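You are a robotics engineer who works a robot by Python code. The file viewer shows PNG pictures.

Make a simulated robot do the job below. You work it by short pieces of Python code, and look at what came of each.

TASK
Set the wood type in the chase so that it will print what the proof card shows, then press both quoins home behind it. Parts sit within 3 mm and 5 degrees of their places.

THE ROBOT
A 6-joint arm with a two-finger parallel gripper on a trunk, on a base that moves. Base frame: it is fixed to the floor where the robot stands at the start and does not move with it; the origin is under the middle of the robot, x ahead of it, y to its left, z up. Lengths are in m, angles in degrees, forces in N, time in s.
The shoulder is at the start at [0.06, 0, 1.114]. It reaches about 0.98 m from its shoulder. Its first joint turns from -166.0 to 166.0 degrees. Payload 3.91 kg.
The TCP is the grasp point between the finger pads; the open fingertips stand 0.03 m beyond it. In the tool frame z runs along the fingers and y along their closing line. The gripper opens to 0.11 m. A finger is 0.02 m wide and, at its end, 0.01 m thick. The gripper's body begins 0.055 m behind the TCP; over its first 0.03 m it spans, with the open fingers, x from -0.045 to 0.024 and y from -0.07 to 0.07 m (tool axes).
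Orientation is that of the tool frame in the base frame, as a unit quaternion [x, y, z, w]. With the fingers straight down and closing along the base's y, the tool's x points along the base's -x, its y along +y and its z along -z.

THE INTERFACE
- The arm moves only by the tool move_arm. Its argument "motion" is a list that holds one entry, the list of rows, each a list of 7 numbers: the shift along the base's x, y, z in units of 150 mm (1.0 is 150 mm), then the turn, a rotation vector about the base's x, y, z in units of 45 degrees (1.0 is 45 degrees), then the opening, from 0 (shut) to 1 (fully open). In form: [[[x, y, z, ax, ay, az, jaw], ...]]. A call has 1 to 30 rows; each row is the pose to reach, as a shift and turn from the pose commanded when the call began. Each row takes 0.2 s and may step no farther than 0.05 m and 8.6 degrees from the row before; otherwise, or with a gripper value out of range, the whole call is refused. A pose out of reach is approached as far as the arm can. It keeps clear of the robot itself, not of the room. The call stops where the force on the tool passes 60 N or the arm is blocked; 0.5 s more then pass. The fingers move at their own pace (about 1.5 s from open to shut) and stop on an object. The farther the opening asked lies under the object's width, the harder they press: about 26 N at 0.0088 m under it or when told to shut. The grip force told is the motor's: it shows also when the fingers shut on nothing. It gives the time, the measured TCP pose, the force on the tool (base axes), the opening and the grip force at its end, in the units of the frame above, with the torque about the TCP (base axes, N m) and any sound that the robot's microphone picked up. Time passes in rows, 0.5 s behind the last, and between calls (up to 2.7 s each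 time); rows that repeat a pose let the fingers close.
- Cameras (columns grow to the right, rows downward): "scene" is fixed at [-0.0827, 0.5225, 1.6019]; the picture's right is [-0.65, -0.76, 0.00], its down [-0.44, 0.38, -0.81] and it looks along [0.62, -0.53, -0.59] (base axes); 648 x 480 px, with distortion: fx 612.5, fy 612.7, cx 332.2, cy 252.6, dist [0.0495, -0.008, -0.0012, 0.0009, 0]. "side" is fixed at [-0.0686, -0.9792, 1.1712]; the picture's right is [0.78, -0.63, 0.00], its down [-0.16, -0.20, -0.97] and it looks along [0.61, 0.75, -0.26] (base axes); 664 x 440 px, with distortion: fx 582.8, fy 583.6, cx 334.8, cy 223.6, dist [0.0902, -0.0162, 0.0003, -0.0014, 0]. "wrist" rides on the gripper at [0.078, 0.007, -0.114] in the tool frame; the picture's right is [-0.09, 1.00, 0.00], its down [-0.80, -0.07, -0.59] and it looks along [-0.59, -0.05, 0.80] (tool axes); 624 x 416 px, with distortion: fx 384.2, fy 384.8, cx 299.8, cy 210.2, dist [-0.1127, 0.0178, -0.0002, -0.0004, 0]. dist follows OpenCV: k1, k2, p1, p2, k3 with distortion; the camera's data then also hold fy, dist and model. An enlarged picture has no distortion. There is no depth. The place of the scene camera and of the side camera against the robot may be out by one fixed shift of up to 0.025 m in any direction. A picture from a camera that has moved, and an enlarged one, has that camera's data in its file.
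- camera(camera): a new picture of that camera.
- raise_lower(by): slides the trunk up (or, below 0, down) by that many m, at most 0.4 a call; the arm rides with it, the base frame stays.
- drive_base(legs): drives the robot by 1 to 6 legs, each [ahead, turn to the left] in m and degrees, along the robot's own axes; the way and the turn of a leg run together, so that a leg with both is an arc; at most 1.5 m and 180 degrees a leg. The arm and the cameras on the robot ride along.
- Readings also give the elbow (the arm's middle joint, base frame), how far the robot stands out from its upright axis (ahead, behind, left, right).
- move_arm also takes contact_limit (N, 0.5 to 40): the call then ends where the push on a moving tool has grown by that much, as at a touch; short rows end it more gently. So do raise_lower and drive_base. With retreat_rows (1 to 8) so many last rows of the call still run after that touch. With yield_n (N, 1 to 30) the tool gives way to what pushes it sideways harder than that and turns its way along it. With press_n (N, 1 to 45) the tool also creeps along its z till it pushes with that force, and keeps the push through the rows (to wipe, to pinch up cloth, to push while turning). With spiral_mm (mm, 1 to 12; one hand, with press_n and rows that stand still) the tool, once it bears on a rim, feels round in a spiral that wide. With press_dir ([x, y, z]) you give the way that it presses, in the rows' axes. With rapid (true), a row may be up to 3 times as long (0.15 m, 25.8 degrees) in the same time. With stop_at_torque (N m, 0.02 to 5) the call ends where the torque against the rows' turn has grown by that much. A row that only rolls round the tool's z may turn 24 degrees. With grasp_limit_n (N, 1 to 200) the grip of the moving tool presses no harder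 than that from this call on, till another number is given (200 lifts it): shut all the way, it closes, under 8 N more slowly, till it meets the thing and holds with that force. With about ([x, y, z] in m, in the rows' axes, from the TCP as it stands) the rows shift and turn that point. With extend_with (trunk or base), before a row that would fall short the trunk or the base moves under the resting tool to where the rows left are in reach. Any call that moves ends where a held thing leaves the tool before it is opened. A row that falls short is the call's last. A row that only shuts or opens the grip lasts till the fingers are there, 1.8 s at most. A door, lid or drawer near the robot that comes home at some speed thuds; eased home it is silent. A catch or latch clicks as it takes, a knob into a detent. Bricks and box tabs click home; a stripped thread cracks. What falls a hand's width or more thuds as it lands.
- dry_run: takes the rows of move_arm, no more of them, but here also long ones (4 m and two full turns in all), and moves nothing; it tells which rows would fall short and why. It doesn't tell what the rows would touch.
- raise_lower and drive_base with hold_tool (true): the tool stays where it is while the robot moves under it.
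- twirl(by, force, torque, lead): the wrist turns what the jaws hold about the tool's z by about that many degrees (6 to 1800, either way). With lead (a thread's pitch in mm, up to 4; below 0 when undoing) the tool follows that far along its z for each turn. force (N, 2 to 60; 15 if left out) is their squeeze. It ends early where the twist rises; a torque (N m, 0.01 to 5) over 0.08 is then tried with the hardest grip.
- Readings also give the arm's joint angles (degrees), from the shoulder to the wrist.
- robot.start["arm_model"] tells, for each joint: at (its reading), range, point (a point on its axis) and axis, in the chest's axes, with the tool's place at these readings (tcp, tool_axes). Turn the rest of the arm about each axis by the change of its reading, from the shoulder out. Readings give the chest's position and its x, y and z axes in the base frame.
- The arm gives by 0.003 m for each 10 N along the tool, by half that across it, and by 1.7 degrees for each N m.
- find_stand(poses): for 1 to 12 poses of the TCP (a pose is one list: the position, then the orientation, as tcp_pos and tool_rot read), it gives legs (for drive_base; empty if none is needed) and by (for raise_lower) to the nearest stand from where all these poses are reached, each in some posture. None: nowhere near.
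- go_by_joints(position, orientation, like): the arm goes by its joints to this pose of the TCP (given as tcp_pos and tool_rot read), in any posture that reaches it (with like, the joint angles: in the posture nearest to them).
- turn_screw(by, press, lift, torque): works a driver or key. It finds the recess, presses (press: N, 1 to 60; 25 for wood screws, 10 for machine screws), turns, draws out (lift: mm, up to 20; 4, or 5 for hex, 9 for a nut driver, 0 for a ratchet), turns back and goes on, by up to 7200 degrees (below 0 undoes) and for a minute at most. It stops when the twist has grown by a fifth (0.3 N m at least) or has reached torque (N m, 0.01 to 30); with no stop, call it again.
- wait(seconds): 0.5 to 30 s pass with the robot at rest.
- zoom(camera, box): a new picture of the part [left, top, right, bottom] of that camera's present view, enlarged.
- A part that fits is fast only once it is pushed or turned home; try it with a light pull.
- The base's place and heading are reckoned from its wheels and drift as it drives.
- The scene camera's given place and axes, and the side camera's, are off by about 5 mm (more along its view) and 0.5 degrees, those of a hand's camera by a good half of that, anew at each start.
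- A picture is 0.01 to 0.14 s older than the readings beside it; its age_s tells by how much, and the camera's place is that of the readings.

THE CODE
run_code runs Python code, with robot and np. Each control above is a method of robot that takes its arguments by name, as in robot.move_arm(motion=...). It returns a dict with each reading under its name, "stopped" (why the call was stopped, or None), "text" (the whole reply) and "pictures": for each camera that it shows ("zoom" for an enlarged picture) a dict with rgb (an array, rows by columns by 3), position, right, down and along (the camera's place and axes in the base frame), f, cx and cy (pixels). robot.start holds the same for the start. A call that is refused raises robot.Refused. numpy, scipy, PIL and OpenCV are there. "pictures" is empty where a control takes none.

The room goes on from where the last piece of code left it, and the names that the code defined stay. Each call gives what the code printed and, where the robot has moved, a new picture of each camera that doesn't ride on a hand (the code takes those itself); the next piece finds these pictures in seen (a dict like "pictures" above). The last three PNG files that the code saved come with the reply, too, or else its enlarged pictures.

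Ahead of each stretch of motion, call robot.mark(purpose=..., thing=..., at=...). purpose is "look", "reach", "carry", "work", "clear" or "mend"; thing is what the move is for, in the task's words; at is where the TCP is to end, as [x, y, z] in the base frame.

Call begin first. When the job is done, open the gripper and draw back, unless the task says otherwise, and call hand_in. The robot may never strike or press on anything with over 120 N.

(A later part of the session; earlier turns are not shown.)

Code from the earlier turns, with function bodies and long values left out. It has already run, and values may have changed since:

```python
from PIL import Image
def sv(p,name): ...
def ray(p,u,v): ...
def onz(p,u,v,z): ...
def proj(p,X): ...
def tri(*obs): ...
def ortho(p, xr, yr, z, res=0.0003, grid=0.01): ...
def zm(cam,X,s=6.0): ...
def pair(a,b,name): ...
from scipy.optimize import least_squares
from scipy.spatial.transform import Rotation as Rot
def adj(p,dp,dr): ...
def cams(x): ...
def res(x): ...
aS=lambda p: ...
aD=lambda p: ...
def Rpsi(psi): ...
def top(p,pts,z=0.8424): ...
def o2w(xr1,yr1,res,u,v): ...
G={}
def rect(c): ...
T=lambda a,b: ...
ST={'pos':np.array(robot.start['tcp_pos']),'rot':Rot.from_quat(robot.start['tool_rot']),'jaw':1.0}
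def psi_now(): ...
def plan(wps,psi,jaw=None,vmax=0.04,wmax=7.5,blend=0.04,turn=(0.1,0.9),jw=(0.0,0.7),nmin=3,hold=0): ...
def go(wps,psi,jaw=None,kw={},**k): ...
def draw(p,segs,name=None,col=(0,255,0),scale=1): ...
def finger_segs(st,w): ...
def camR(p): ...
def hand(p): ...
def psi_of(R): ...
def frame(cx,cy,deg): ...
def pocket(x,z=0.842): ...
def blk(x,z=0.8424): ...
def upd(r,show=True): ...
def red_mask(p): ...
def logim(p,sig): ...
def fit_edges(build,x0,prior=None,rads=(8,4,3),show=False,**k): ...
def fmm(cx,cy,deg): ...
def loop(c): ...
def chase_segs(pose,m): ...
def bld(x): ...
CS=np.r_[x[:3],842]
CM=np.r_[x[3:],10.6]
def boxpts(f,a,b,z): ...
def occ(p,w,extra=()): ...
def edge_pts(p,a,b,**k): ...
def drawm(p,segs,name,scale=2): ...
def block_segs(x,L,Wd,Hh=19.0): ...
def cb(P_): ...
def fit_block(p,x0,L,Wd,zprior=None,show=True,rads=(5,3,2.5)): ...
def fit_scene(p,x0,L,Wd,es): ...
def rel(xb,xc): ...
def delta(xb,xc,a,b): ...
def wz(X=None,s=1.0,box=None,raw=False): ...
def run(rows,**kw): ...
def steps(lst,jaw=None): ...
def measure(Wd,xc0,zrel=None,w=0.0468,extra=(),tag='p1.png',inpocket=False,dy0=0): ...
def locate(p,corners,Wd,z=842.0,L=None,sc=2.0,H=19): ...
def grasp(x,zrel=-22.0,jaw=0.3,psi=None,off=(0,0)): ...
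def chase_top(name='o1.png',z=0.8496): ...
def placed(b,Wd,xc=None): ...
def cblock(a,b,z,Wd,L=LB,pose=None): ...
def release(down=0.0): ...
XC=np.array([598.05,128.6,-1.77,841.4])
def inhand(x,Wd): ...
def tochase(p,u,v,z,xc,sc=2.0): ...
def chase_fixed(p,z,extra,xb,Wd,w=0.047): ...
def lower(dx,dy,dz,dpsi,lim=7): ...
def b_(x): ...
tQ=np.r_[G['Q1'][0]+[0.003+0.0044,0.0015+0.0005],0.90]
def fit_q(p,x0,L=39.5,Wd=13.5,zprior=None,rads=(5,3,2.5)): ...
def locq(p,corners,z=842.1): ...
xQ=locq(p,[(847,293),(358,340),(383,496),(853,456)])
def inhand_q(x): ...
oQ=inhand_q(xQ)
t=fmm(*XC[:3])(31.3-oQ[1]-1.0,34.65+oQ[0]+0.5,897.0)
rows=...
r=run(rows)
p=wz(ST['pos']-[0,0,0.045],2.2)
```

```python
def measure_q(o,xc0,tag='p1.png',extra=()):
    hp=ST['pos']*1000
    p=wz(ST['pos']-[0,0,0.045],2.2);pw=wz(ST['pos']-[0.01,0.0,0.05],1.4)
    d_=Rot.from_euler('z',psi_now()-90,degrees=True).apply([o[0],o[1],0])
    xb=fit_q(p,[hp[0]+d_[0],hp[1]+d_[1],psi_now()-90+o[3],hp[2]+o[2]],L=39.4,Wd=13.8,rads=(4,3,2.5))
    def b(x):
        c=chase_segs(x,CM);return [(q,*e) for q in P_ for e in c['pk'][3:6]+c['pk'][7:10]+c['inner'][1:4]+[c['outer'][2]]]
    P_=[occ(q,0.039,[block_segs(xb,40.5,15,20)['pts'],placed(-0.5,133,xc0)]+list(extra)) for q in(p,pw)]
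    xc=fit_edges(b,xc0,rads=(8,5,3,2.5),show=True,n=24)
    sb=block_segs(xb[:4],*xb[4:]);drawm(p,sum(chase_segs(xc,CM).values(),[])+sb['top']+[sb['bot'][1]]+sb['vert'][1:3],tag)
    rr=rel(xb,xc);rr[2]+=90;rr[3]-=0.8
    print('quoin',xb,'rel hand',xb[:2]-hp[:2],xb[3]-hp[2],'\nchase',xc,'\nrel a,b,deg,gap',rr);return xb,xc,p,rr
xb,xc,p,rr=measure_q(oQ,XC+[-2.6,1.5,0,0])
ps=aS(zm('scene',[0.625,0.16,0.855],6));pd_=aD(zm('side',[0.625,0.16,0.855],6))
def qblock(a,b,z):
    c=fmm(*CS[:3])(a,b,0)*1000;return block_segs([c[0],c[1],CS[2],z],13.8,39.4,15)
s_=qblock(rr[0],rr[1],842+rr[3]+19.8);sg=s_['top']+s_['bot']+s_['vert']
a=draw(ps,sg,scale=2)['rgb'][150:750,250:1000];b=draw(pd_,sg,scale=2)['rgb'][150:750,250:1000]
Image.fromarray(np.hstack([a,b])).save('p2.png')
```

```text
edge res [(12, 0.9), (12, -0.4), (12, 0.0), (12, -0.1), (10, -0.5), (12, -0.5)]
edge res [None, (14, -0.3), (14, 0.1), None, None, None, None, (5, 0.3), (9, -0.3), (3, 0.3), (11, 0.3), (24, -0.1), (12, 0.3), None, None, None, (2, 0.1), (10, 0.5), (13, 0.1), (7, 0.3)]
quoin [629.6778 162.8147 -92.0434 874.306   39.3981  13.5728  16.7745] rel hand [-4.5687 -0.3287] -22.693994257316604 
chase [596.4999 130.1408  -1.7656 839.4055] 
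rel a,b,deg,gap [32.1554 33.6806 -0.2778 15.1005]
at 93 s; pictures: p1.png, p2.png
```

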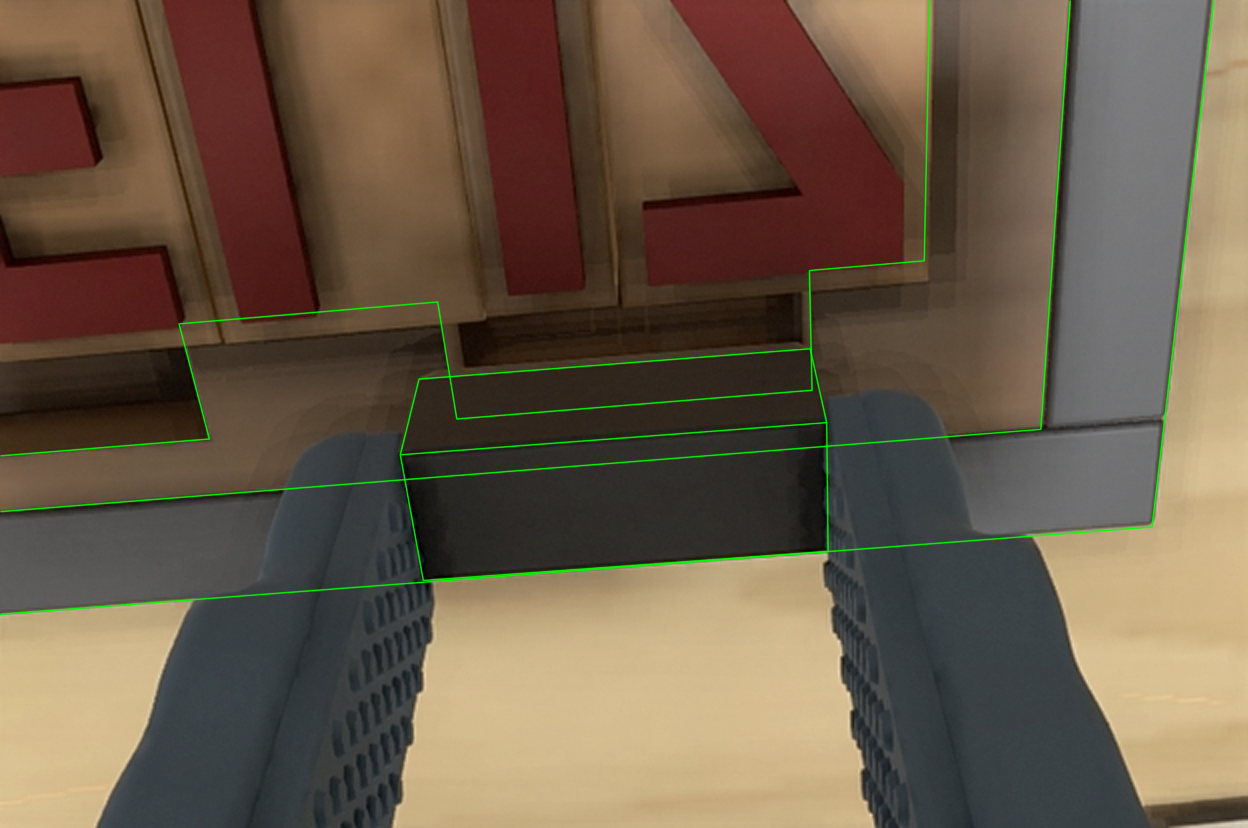

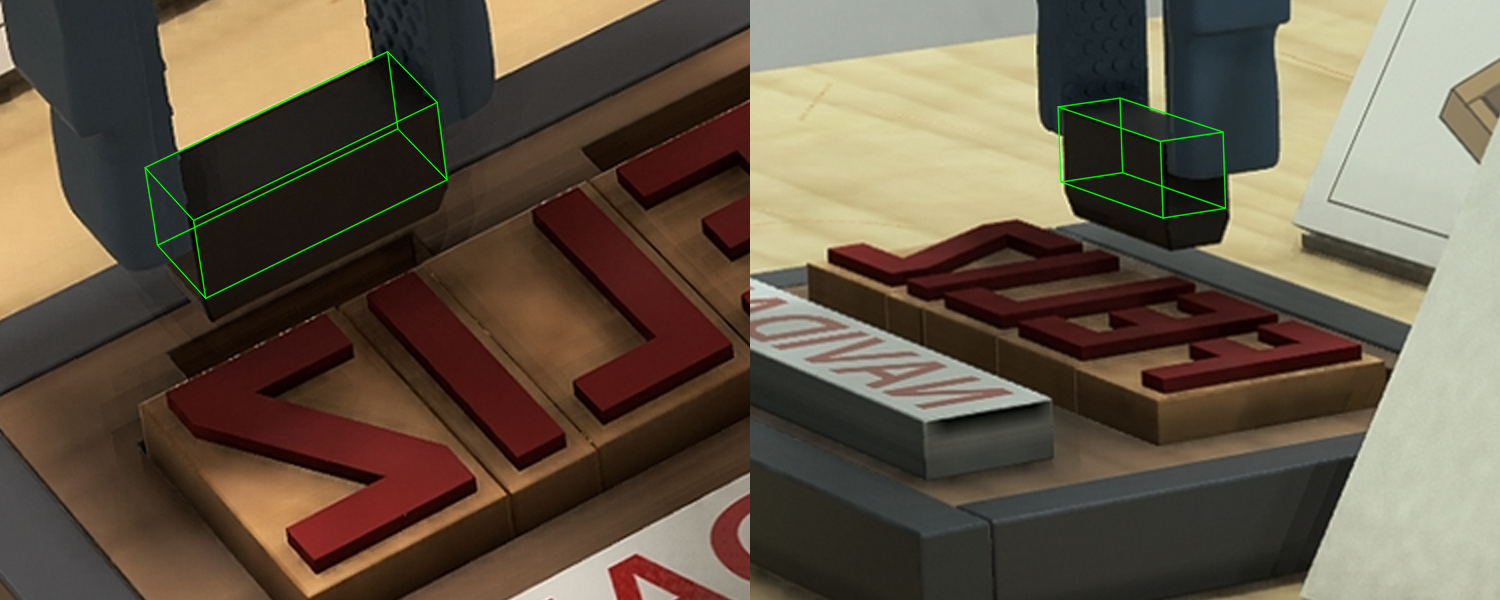

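```python
r=lower(-1.0,1.0,26.0,0.2,lim=7)
p=wz(ST['pos']-[0,0,0.035],2.2);drawm(p,[],'p1.png')
def qview(b,z=850.4,name='p2.png'):
    c=fmm(*CS[:3])(31,b,850)
    ps=aS(zm('scene',c,6));pd_=aD(zm('side',c,6))
    s_=qblock(31.2,b,z);sg=s_['top']
    a=draw(ps,sg,scale=2)['rgb'][180:730,280:1030];b=draw(pd_,sg,scale=2)['rgb'][160:710,280:1030]
    Image.fromarray(np.hstack([a,b])).save(name)
qview(34.65)
```

```text
t 96.0 cmd [0.6332 0.1641 0.871 ] psi -1.50 meas-cmd [ 0.43 -0.08  1.69 -0.07  0.1  -0.29] F [-1.3, 0.5, 2.8] T [0.0, -0.03, -0.03] w 0.039 g 26.4 stop None
heard: snap
at 96 s; pictures: scene, side, p1.png, p2.png
```

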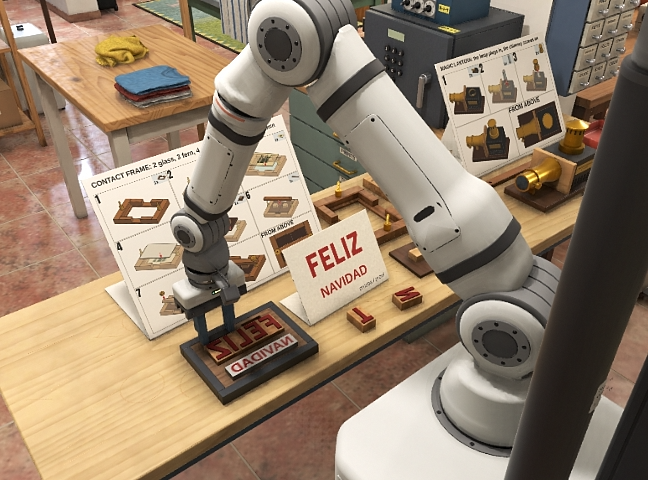

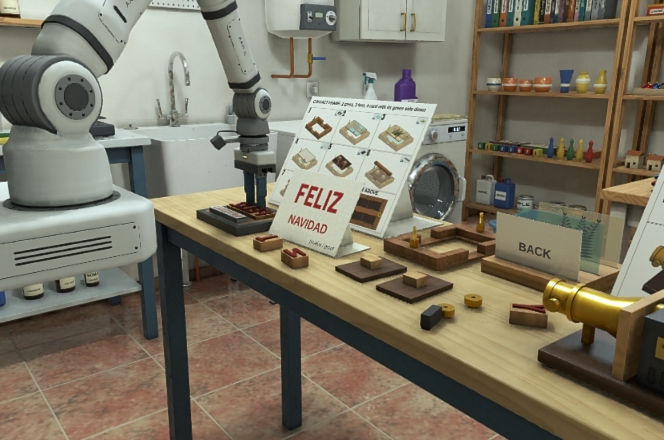

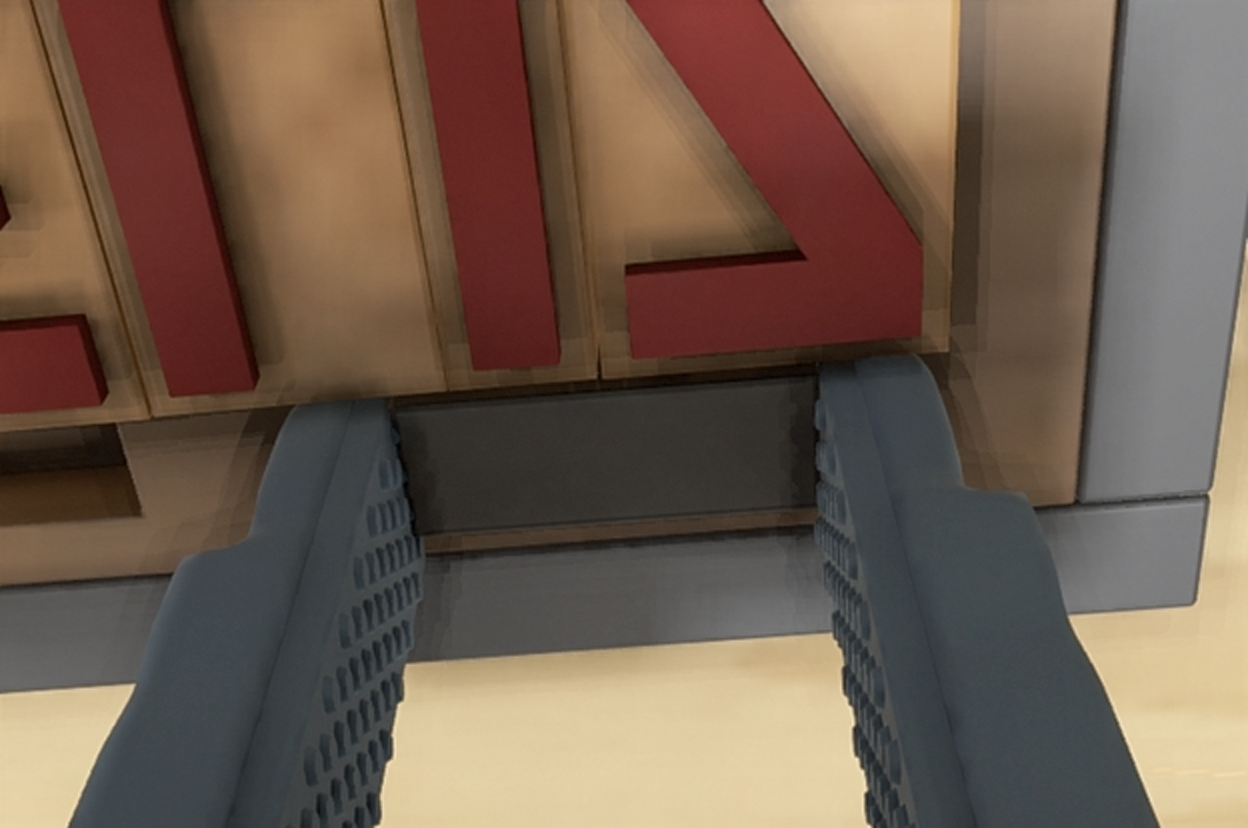

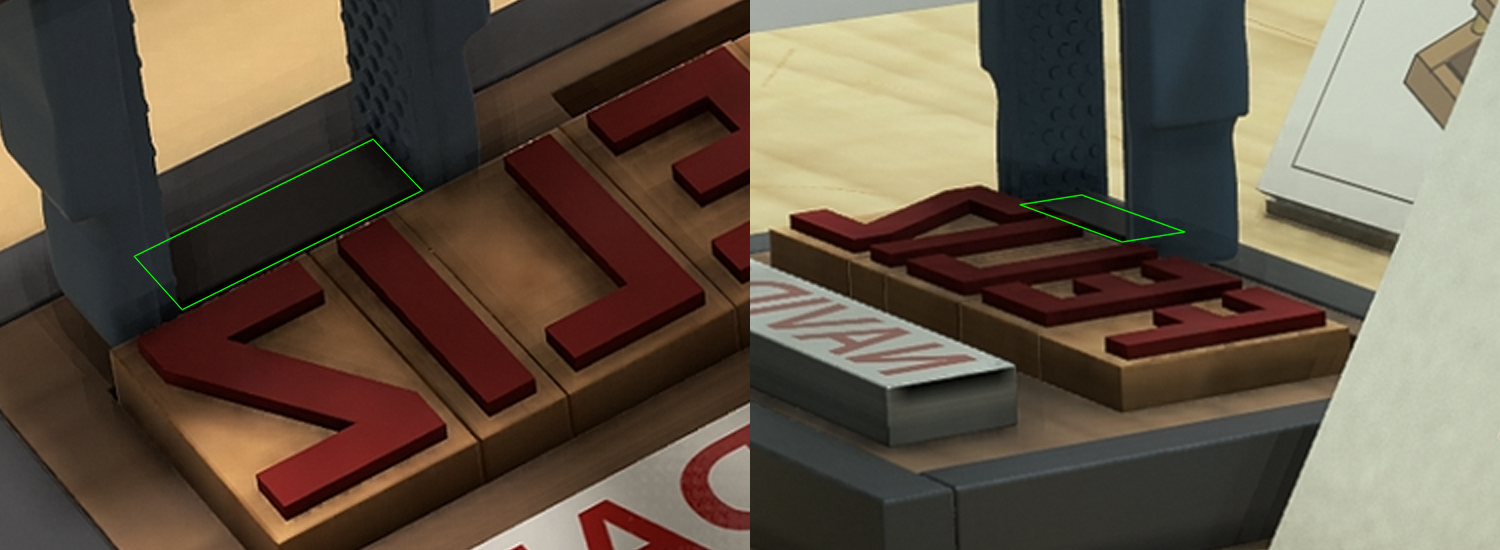

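```python
robot.mark(purpose='work',thing='first quoin',at=[0.633,0.164,0.869])
r=run(steps([(0,0,-1.2,0),(0,0,-2.5,0),(0,0,-2.5,0),(0,0,-2.5,0)]),contact_limit=22);print(r.get('mean force'))
r=run(steps([(0,0,1.8,0),(0,0,3.3,0),(0,0,4.2,0),(0,0,4.2,0),(0,0,4.2,0),(0,0,4.2,0)]));print(r.get('mean force'))
qview(34.65)
```

```text
t 97.0 cmd [0.6332 0.1641 0.8685] psi -1.50 meas-cmd [ 0.47 -0.09  4.19 -0.08  0.1  -0.29] F [-0.2, -0.2, 7.8] T [-0.03, 0.06, -0.02] w 0.039 g 25.0 stop None
[-1.2, -0.44, 7.99]
t 98.3 cmd [0.6332 0.1641 0.8727] psi -1.50 meas-cmd [ 0.44 -0.14 -0.02 -0.02  0.04 -0.3 ] F [0.7, 2.0, 1.3] T [0.03, -0.06, -0.04] w 0.039 g 26.2 stop None
[0.93, 2.48, 0.78]
at 98 s; pictures: scene, side, p2.png
```

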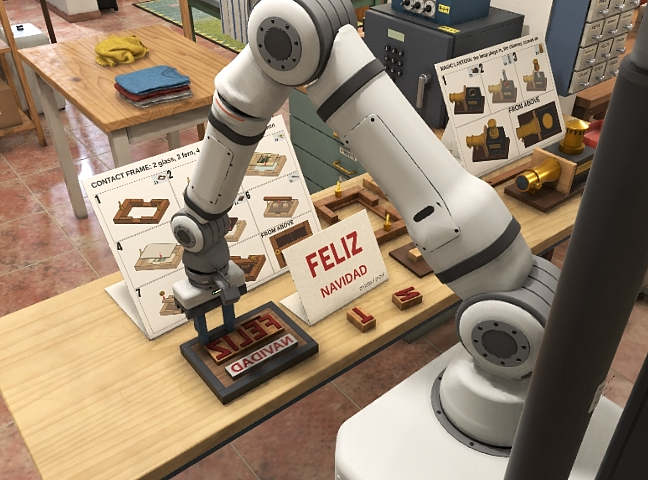

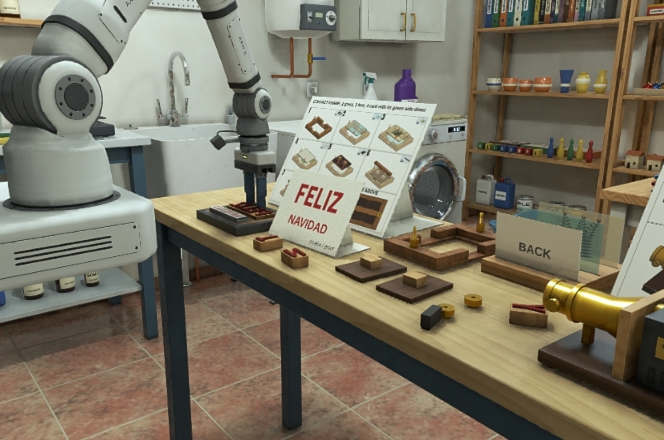

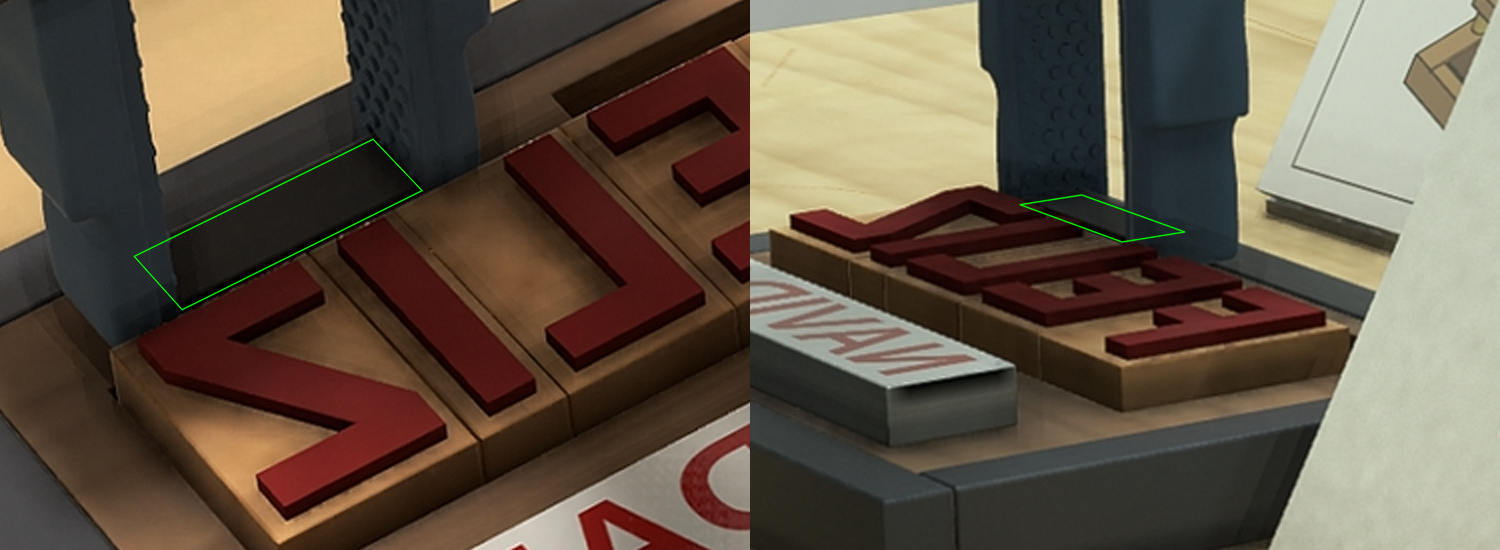

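```python
r=run(steps([(0,0,1.0,0),(0,0,2.0,0),(0,0,2.0,0),(0,0,2.0,0),(0,0,2.0,0)]));print(r.get('mean force'))
qview(34.65)
```

```text
t 99.4 cmd [0.6332 0.1641 0.8747] psi -1.50 meas-cmd [ 0.49 -0.06 -2.03 -0.1   0.13 -0.3 ] F [-1.3, 0.2, -4.7] T [-0.03, -0.02, 0.01] w 0.039 g 26.0 stop None
[-0.53, 0.3, -5.14]
at 99 s; pictures: scene, side, p2.png
```

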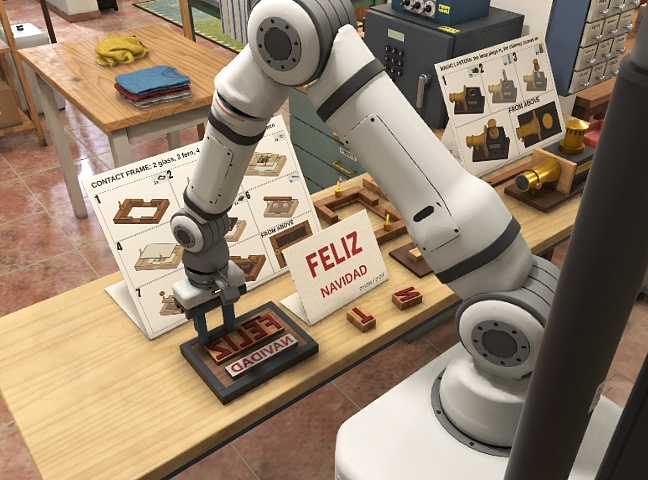

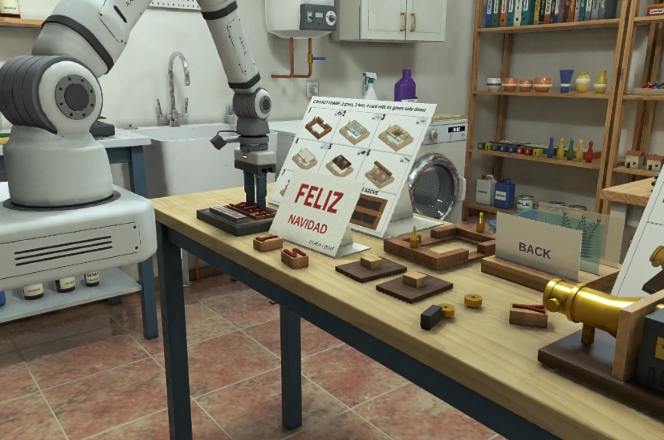

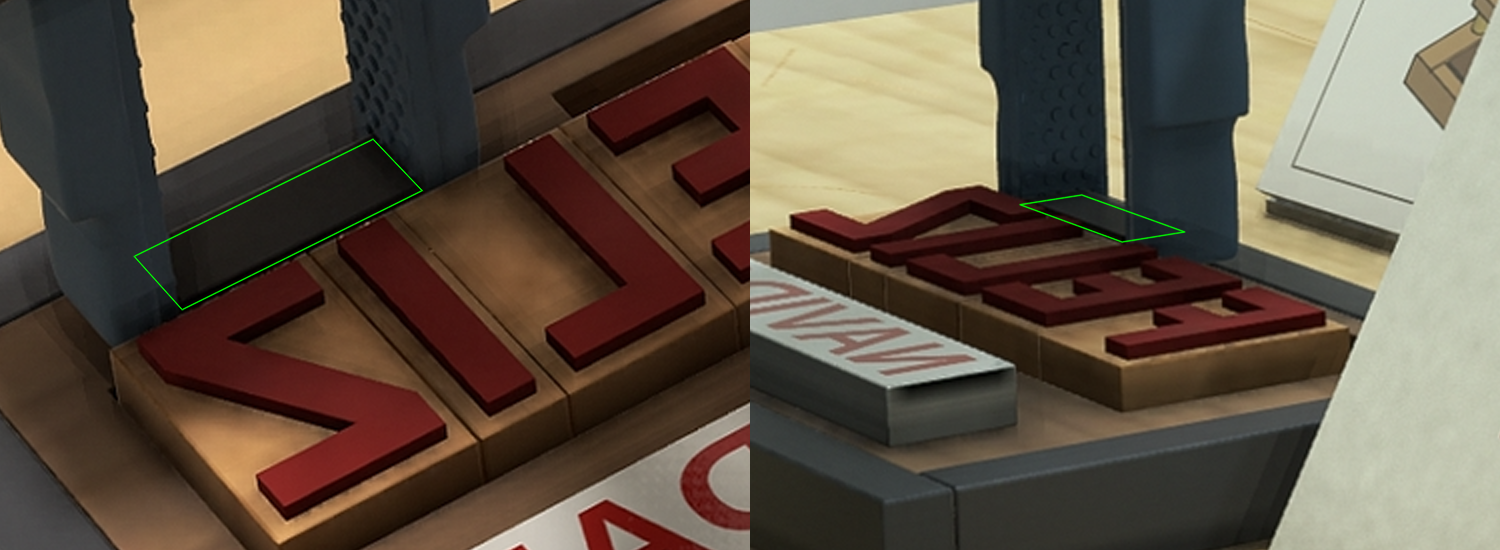

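```python
robot.mark(purpose='clear',thing='first quoin',at=[0.633,0.164,0.897])
r=run(steps([(0,0,-2.0,0),(0,0,-2.0,0,0.42),(0,0,2,0,0.42),(0,0,12,0,0.42),(0,0,22,0,0.42)]))
XQ=np.array([596.3,130.1,-1.77,839.9])
c2=np.array([0.4958,-0.502])+[0.0035,0.003]
tQ=np.r_[c2+0.0044*np.array([np.cos(np.radians(-72)),np.sin(np.radians(-72))]),0.90]
robot.mark(purpose='reach',thing='second quoin',at=[float(tQ[0]),float(tQ[1]),0.865])
rows=plan([[0.628,0.163,0.95],[0.545,0.10,0.96],[0.52,-0.05,0.96],[tQ[0],tQ[1]+0.005,0.95],tQ],-72.0,jaw=0.43,vmax=0.047,blend=0.06,turn=(0.3,0.88));print(len(rows))
r=run(rows)
p=wz([*c2,0.842],2.6)
ps=chase_top()
drawm(p,[],'p1.png')
pn=aD(zm('side',[0.51,-0.5,0.85],6));sv(pn,'p2.png')
```

```text
t 101.0 cmd [0.6332 0.1641 0.8967] psi -1.50 meas-cmd [ 1.18 -0.46  1.79 -0.02  0.1  -0.27] F [-0.2, 0.5, -0.5] T [0.0, -0.02, -0.01] w 0.0457 g 0.0 stop None
23
t 106.0 cmd [ 0.5007 -0.5032  0.9   ] psi -72.00 meas-cmd [-0.4   0.17  1.46 -0.07 -0.11 -0.12] F [0.8, 0.3, 0.4] T [0.0, 0.0, -0.01] w 0.047 g 0.1 stop None
at 106 s; pictures: scene, side, o1.png, p1.png, p2.png
```

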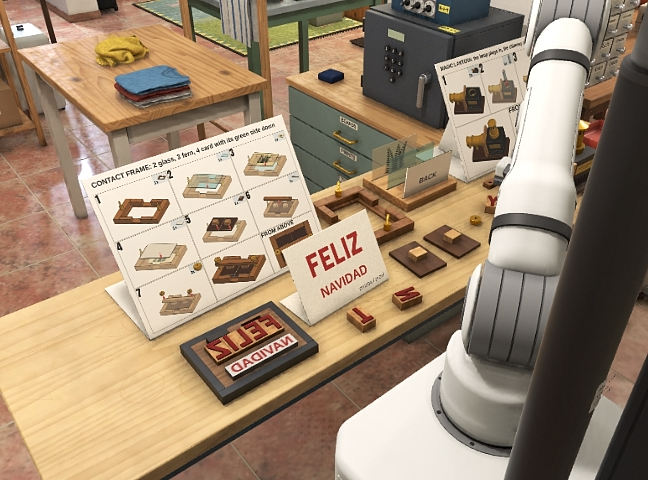

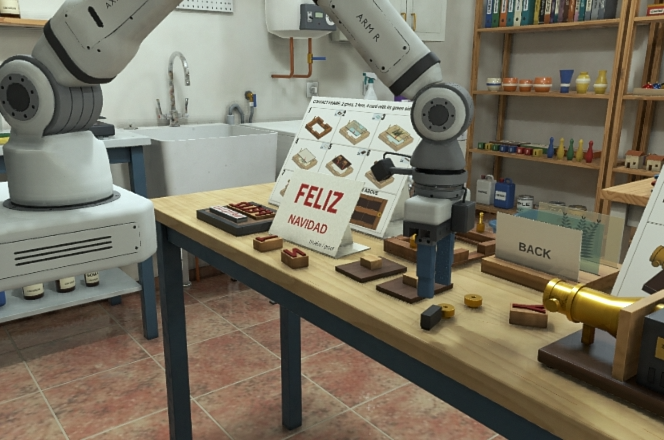

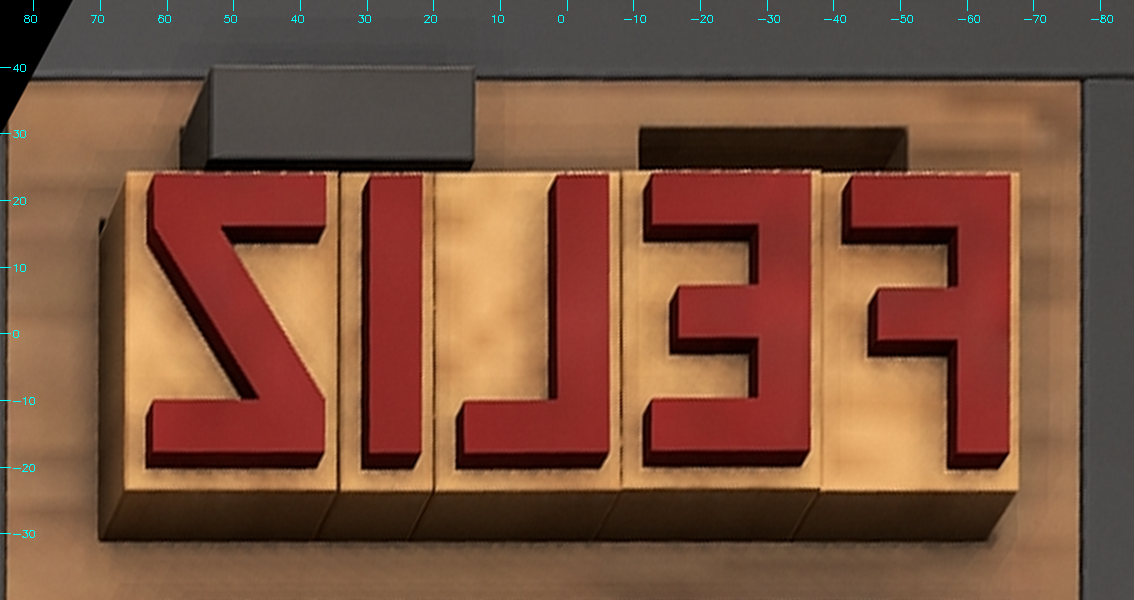

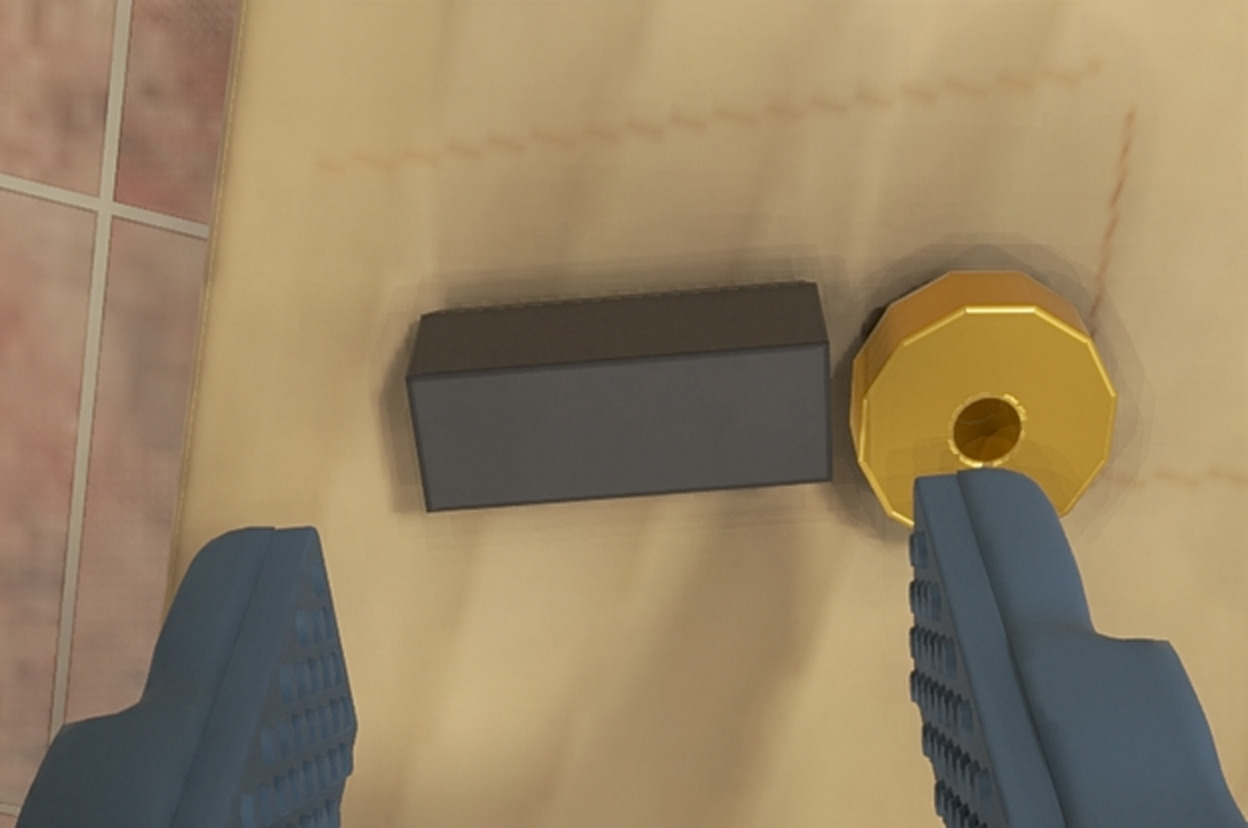

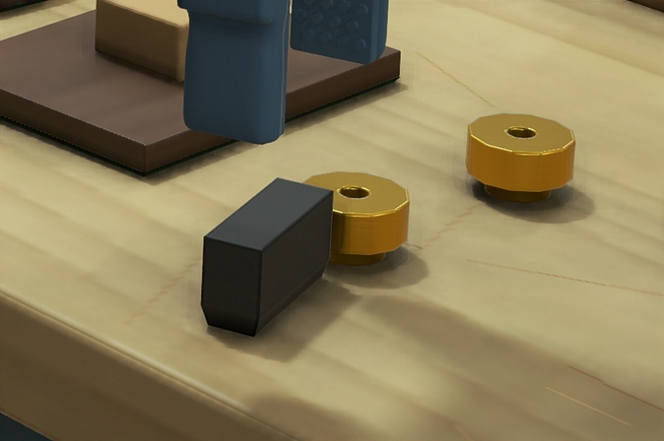

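```python
xQ2=locq(p,[(828,341),(407,378),(427,512),(832,481)],z=841.0)
cw=[(407,378),(427,512),(832,481),(828,341)];cd_=[(204,237),(262,251),(333,191),(278,178)]
# shift of the side camera that makes the quoin's corners agree, then the nut in the same frame
Pq=np.array([onz(p,u/2,v/2,xQ2[3]/1000) for u,v in cw])
so=least_squares(lambda d_:np.r_[(proj(adj(pn,d_/1000,np.zeros(3)),Pq)-np.array(cd_)).ravel(),d_*0.05],np.zeros(3));pn2=adj(pn,so.x/1000,np.zeros(3));print(so.x,so.fun)
print('nut',tri((p,987/2,430/2),(pn2,352,192)),'quoin top',xQ2[3])
for z in(0.819,0.820,0.821,0.822):print(z,proj(pn2,[*(Pq[1]+(Pq.mean(0)-Pq[1])*0.08)[:2],z]))
print('finger',proj(pn2,[ST['pos']+ST['rot'].apply([x,y,0.03]) for x,y in[(-0.01,-0.0235),(-0.01,-0.0335),(0.01,-0.0335),(-0.01,0.0235),(0.01,0.0235)]]))
draw(pn2,finger_segs(ST,0.047)+loop(list(Pq)),'p2.png',scale=2)
```

```text
[ 499.109  -499.6031 -162.0894  841.    ] 39.58006542209435 14.065648193373763 13.74661907746041
edge res [(12, 2.2), (12, -0.2), (12, -0.0), None, (12, -0.4), (12, -0.2)]
[ 498.9442 -499.3973 -162.5348  841.6028   39.4999   13.8156   15.    ]
[ 4.8694  4.1862 -2.6187] [ 0.9089  0.0218  0.1235  0.2742  0.5808 -0.0778 -1.6615 -0.2318  0.2435
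  0.2093 -0.1309]
nut (array([ 0.5345, -0.4938,  0.8354]), [0.0002, 0.0002]) quoin top 841.6027866526313
0.819 [[258.2426 342.8501]]
0.82 [[258.4407 338.6924]]
0.821 [[258.639  334.5321]]
0.822 [[258.8375 330.3689]]
finger [[293.2959 142.0965]
 [274.5035 157.3355]
 [188.1513 137.7683]
 [376.4787  74.6424]
 [293.7749  57.2649]]
at 106 s; pictures: p1.png, p2.png
```

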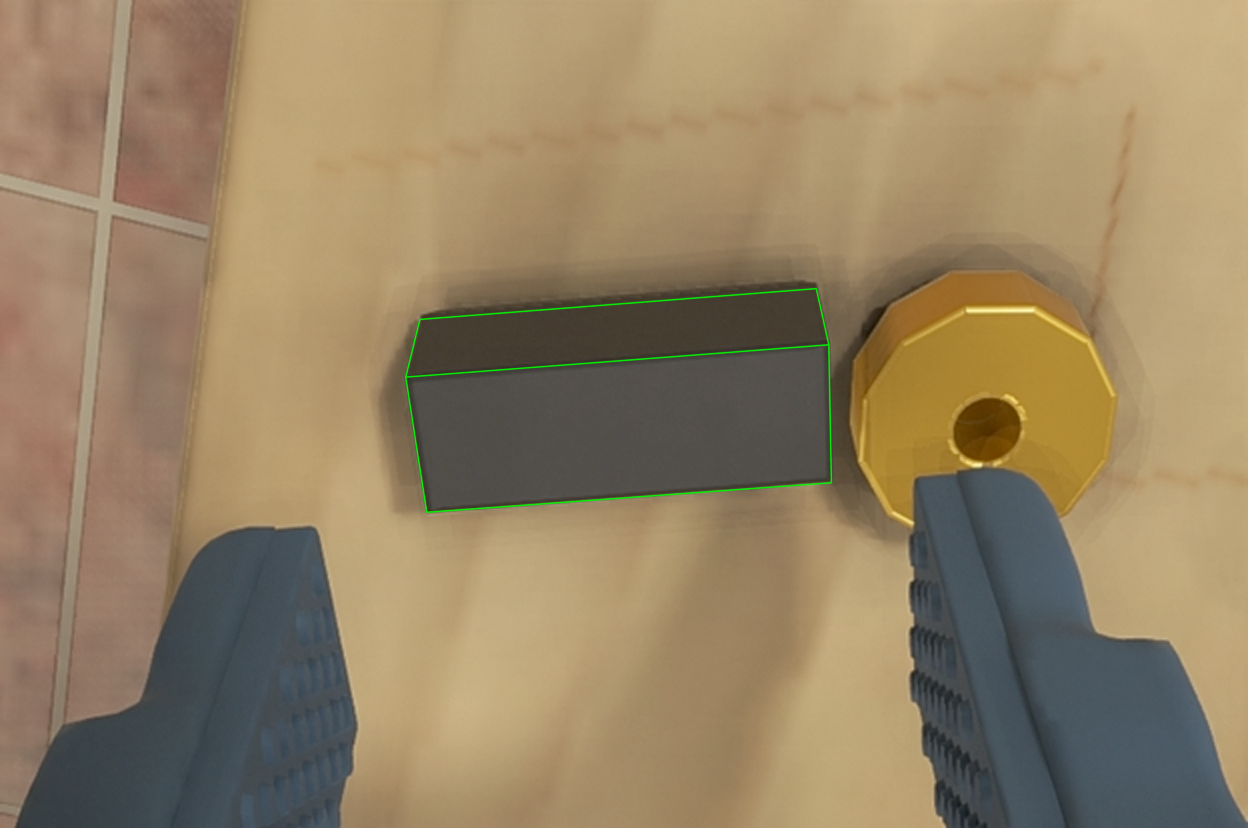

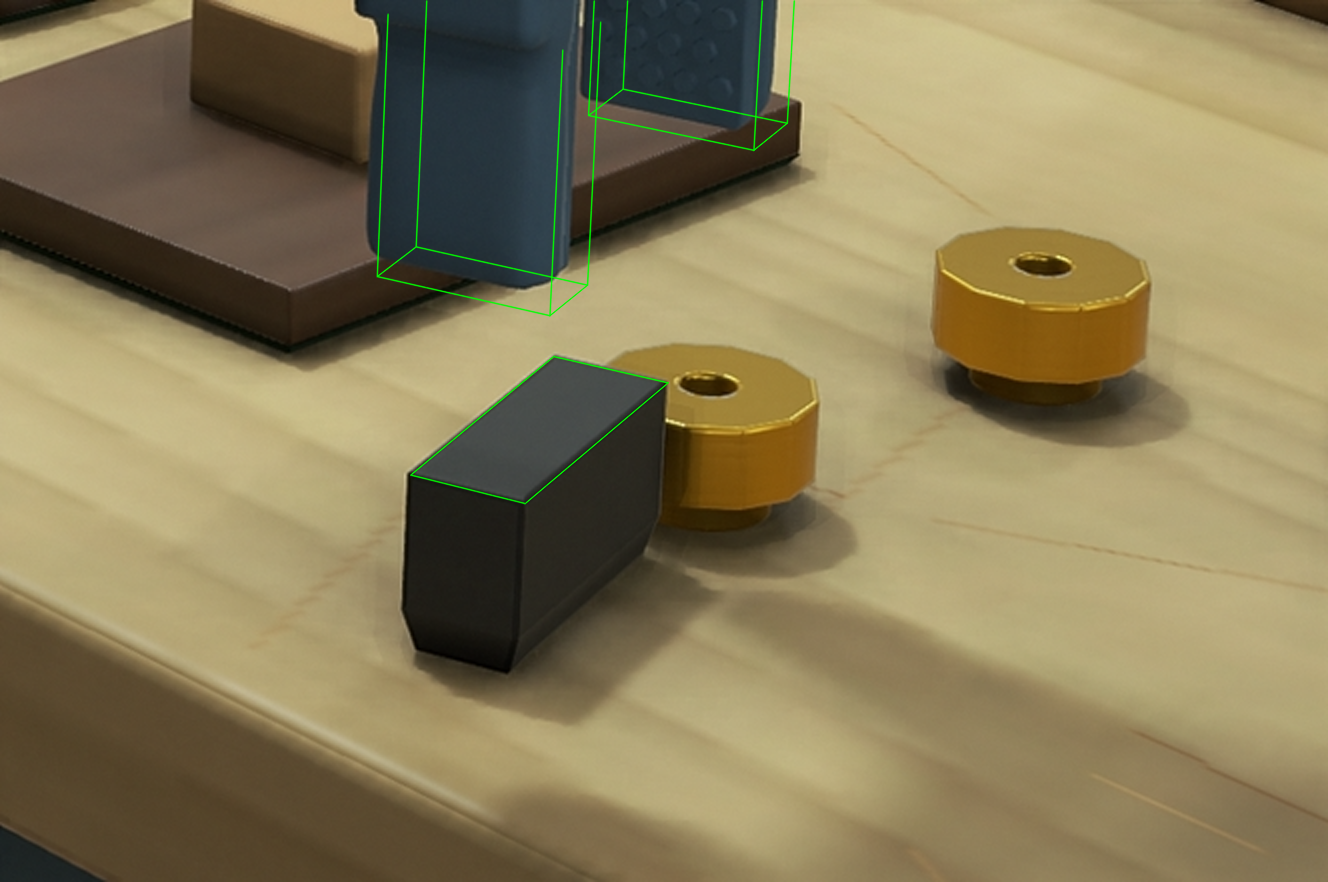

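```python
xQ2[2]=-162.3
t=fmm(*xQ2[:3])(-0.45,4.3,864.3)
rows=plan([[t[0],t[1],t[2]+0.016],t],xQ2[2]+90.2,vmax=0.008,turn=(0,0.6),blend=0.01)
r=run(rows,contact_limit=4)
pn=zm('side',[0.51,-0.5,0.85],6);draw(pn,[],'p2.png',scale=2)
```

```text
t 108.0 cmd [ 0.5007 -0.5034  0.8643] psi -72.10 meas-cmd [ 0.56  0.04  1.21 -0.14 -0.08  0.08] F [-0.5, 0.0, 0.2] T [0.02, -0.03, 0.01] w 0.047 g 0.0 stop None
at 108 s; pictures: scene, side, p2.png
```

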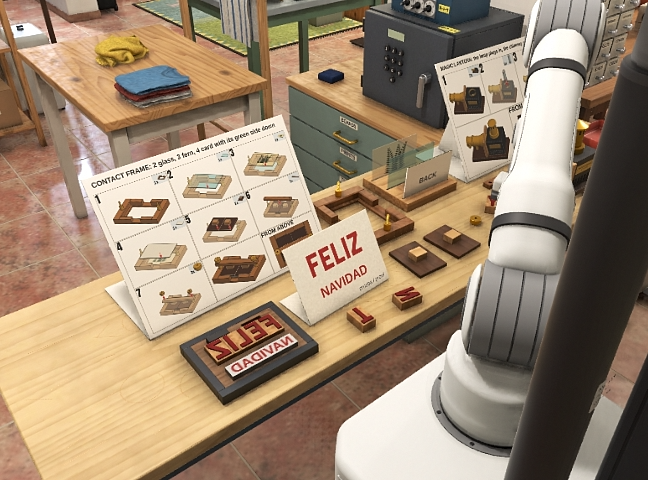

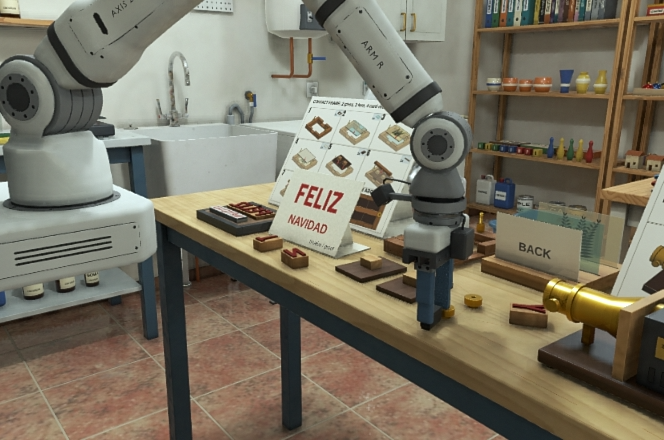

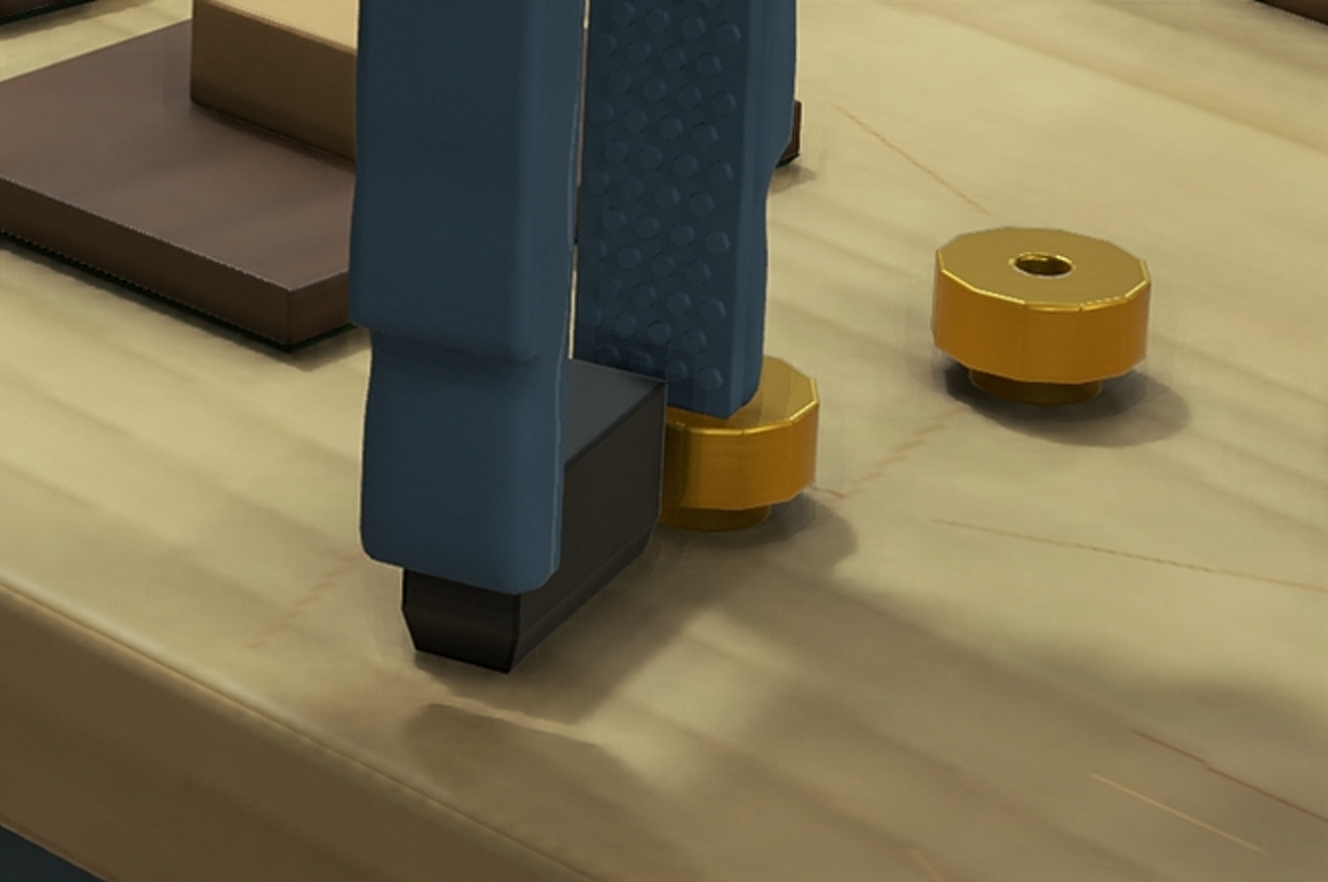

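```python
r=run(steps([(0,0,0,0,0.24)]))
oQ2=inhand_q(xQ2)
assert 0.038<r['gripper_width']<0.040 and abs(oQ2[1]+4.5)<1.5
t=fmm(*XQ[:3])(31.2-oQ2[1],-34.86+oQ2[0],897.0)
robot.mark(purpose='carry',thing='second quoin',at=[float(t[0]),float(t[1]),0.872])
rows=plan([[0.5007,-0.5034,0.945],[0.525,0.0,0.955],[0.565,0.09,0.955],[t[0],t[1],0.945],t],-1.5,vmax=0.044,blend=0.05,turn=(0.18,0.7));print(len(rows))
r=run(rows)
xb,xc,p,rr=measure_q(oQ2,XQ,extra=[boxpts(fmm(*XQ[:3]),(24,39),(14,55),(839,851))])
ps=aS(zm('scene',[0.625,0.09,0.855],6));pd_=aD(zm('side',[0.625,0.09,0.855],6))
s_=qblock(rr[0],rr[1],842+rr[3]+19.8);sg=s_['top']+s_['bot']+s_['vert']
a=draw(ps,sg,scale=2)['rgb'][150:750,250:1000];b=draw(pd_,sg,scale=2)['rgb'][150:750,250:1000]
Image.fromarray(np.hstack([a,b])).save('p3.png')
sv(wz(),'w.png')
```

```text
t 108.5 cmd [ 0.5007 -0.5034  0.8643] psi -72.10 meas-cmd [ 0.65 -0.06  1.01 -0.15 -0.07  0.08] F [0.2, -1.1, 0.4] T [-0.01, 0.01, -0.01] w 0.0391 g 25.7 stop None
edge res [(12, -0.1), (12, 0.0), (12, -0.0), (12, 0.1), (12, 0.1), (5, 0.8)]
[ 498.3857 -498.2725 -162.2696  841.5985   39.4004   15.1726   14.9178] in hand [  0.6207  -5.5435 -22.7015  -0.1696]
24
t 113.8 cmd [0.632  0.0947 0.897 ] psi -1.50 meas-cmd [ 1.21 -0.44  0.54 -0.05 -0.2  -0.18] F [-0.1, -0.4, 0.3] T [-0.04, -0.02, -0.05] w 0.0391 g 25.7 stop None
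edge res [(12, 0.9), (11, -0.5), (11, 0.0), (12, -0.1), (9, -0.4), (12, -0.5)]
edge res [None, None, None, None, None, None, (11, -0.1), (2, -0.1), None, (3, -0.1), None, None, None, None, None, None, (15, 0.1), (2, 0.2), None, (9, 0.1)]
quoin [627.2711  94.3787 -91.8416 874.1075  39.3979  13.4887  18.9102] rel hand [-4.6973 -0.3634] -22.89245366155137 
chase [596.0061 130.1328  -1.476  841.1994] 
rel a,b,deg,gap [ 32.1756 -34.9368  -0.3656  13.1081]
at 114 s; pictures: scene, side, p1.png, p3.png, w.png
```

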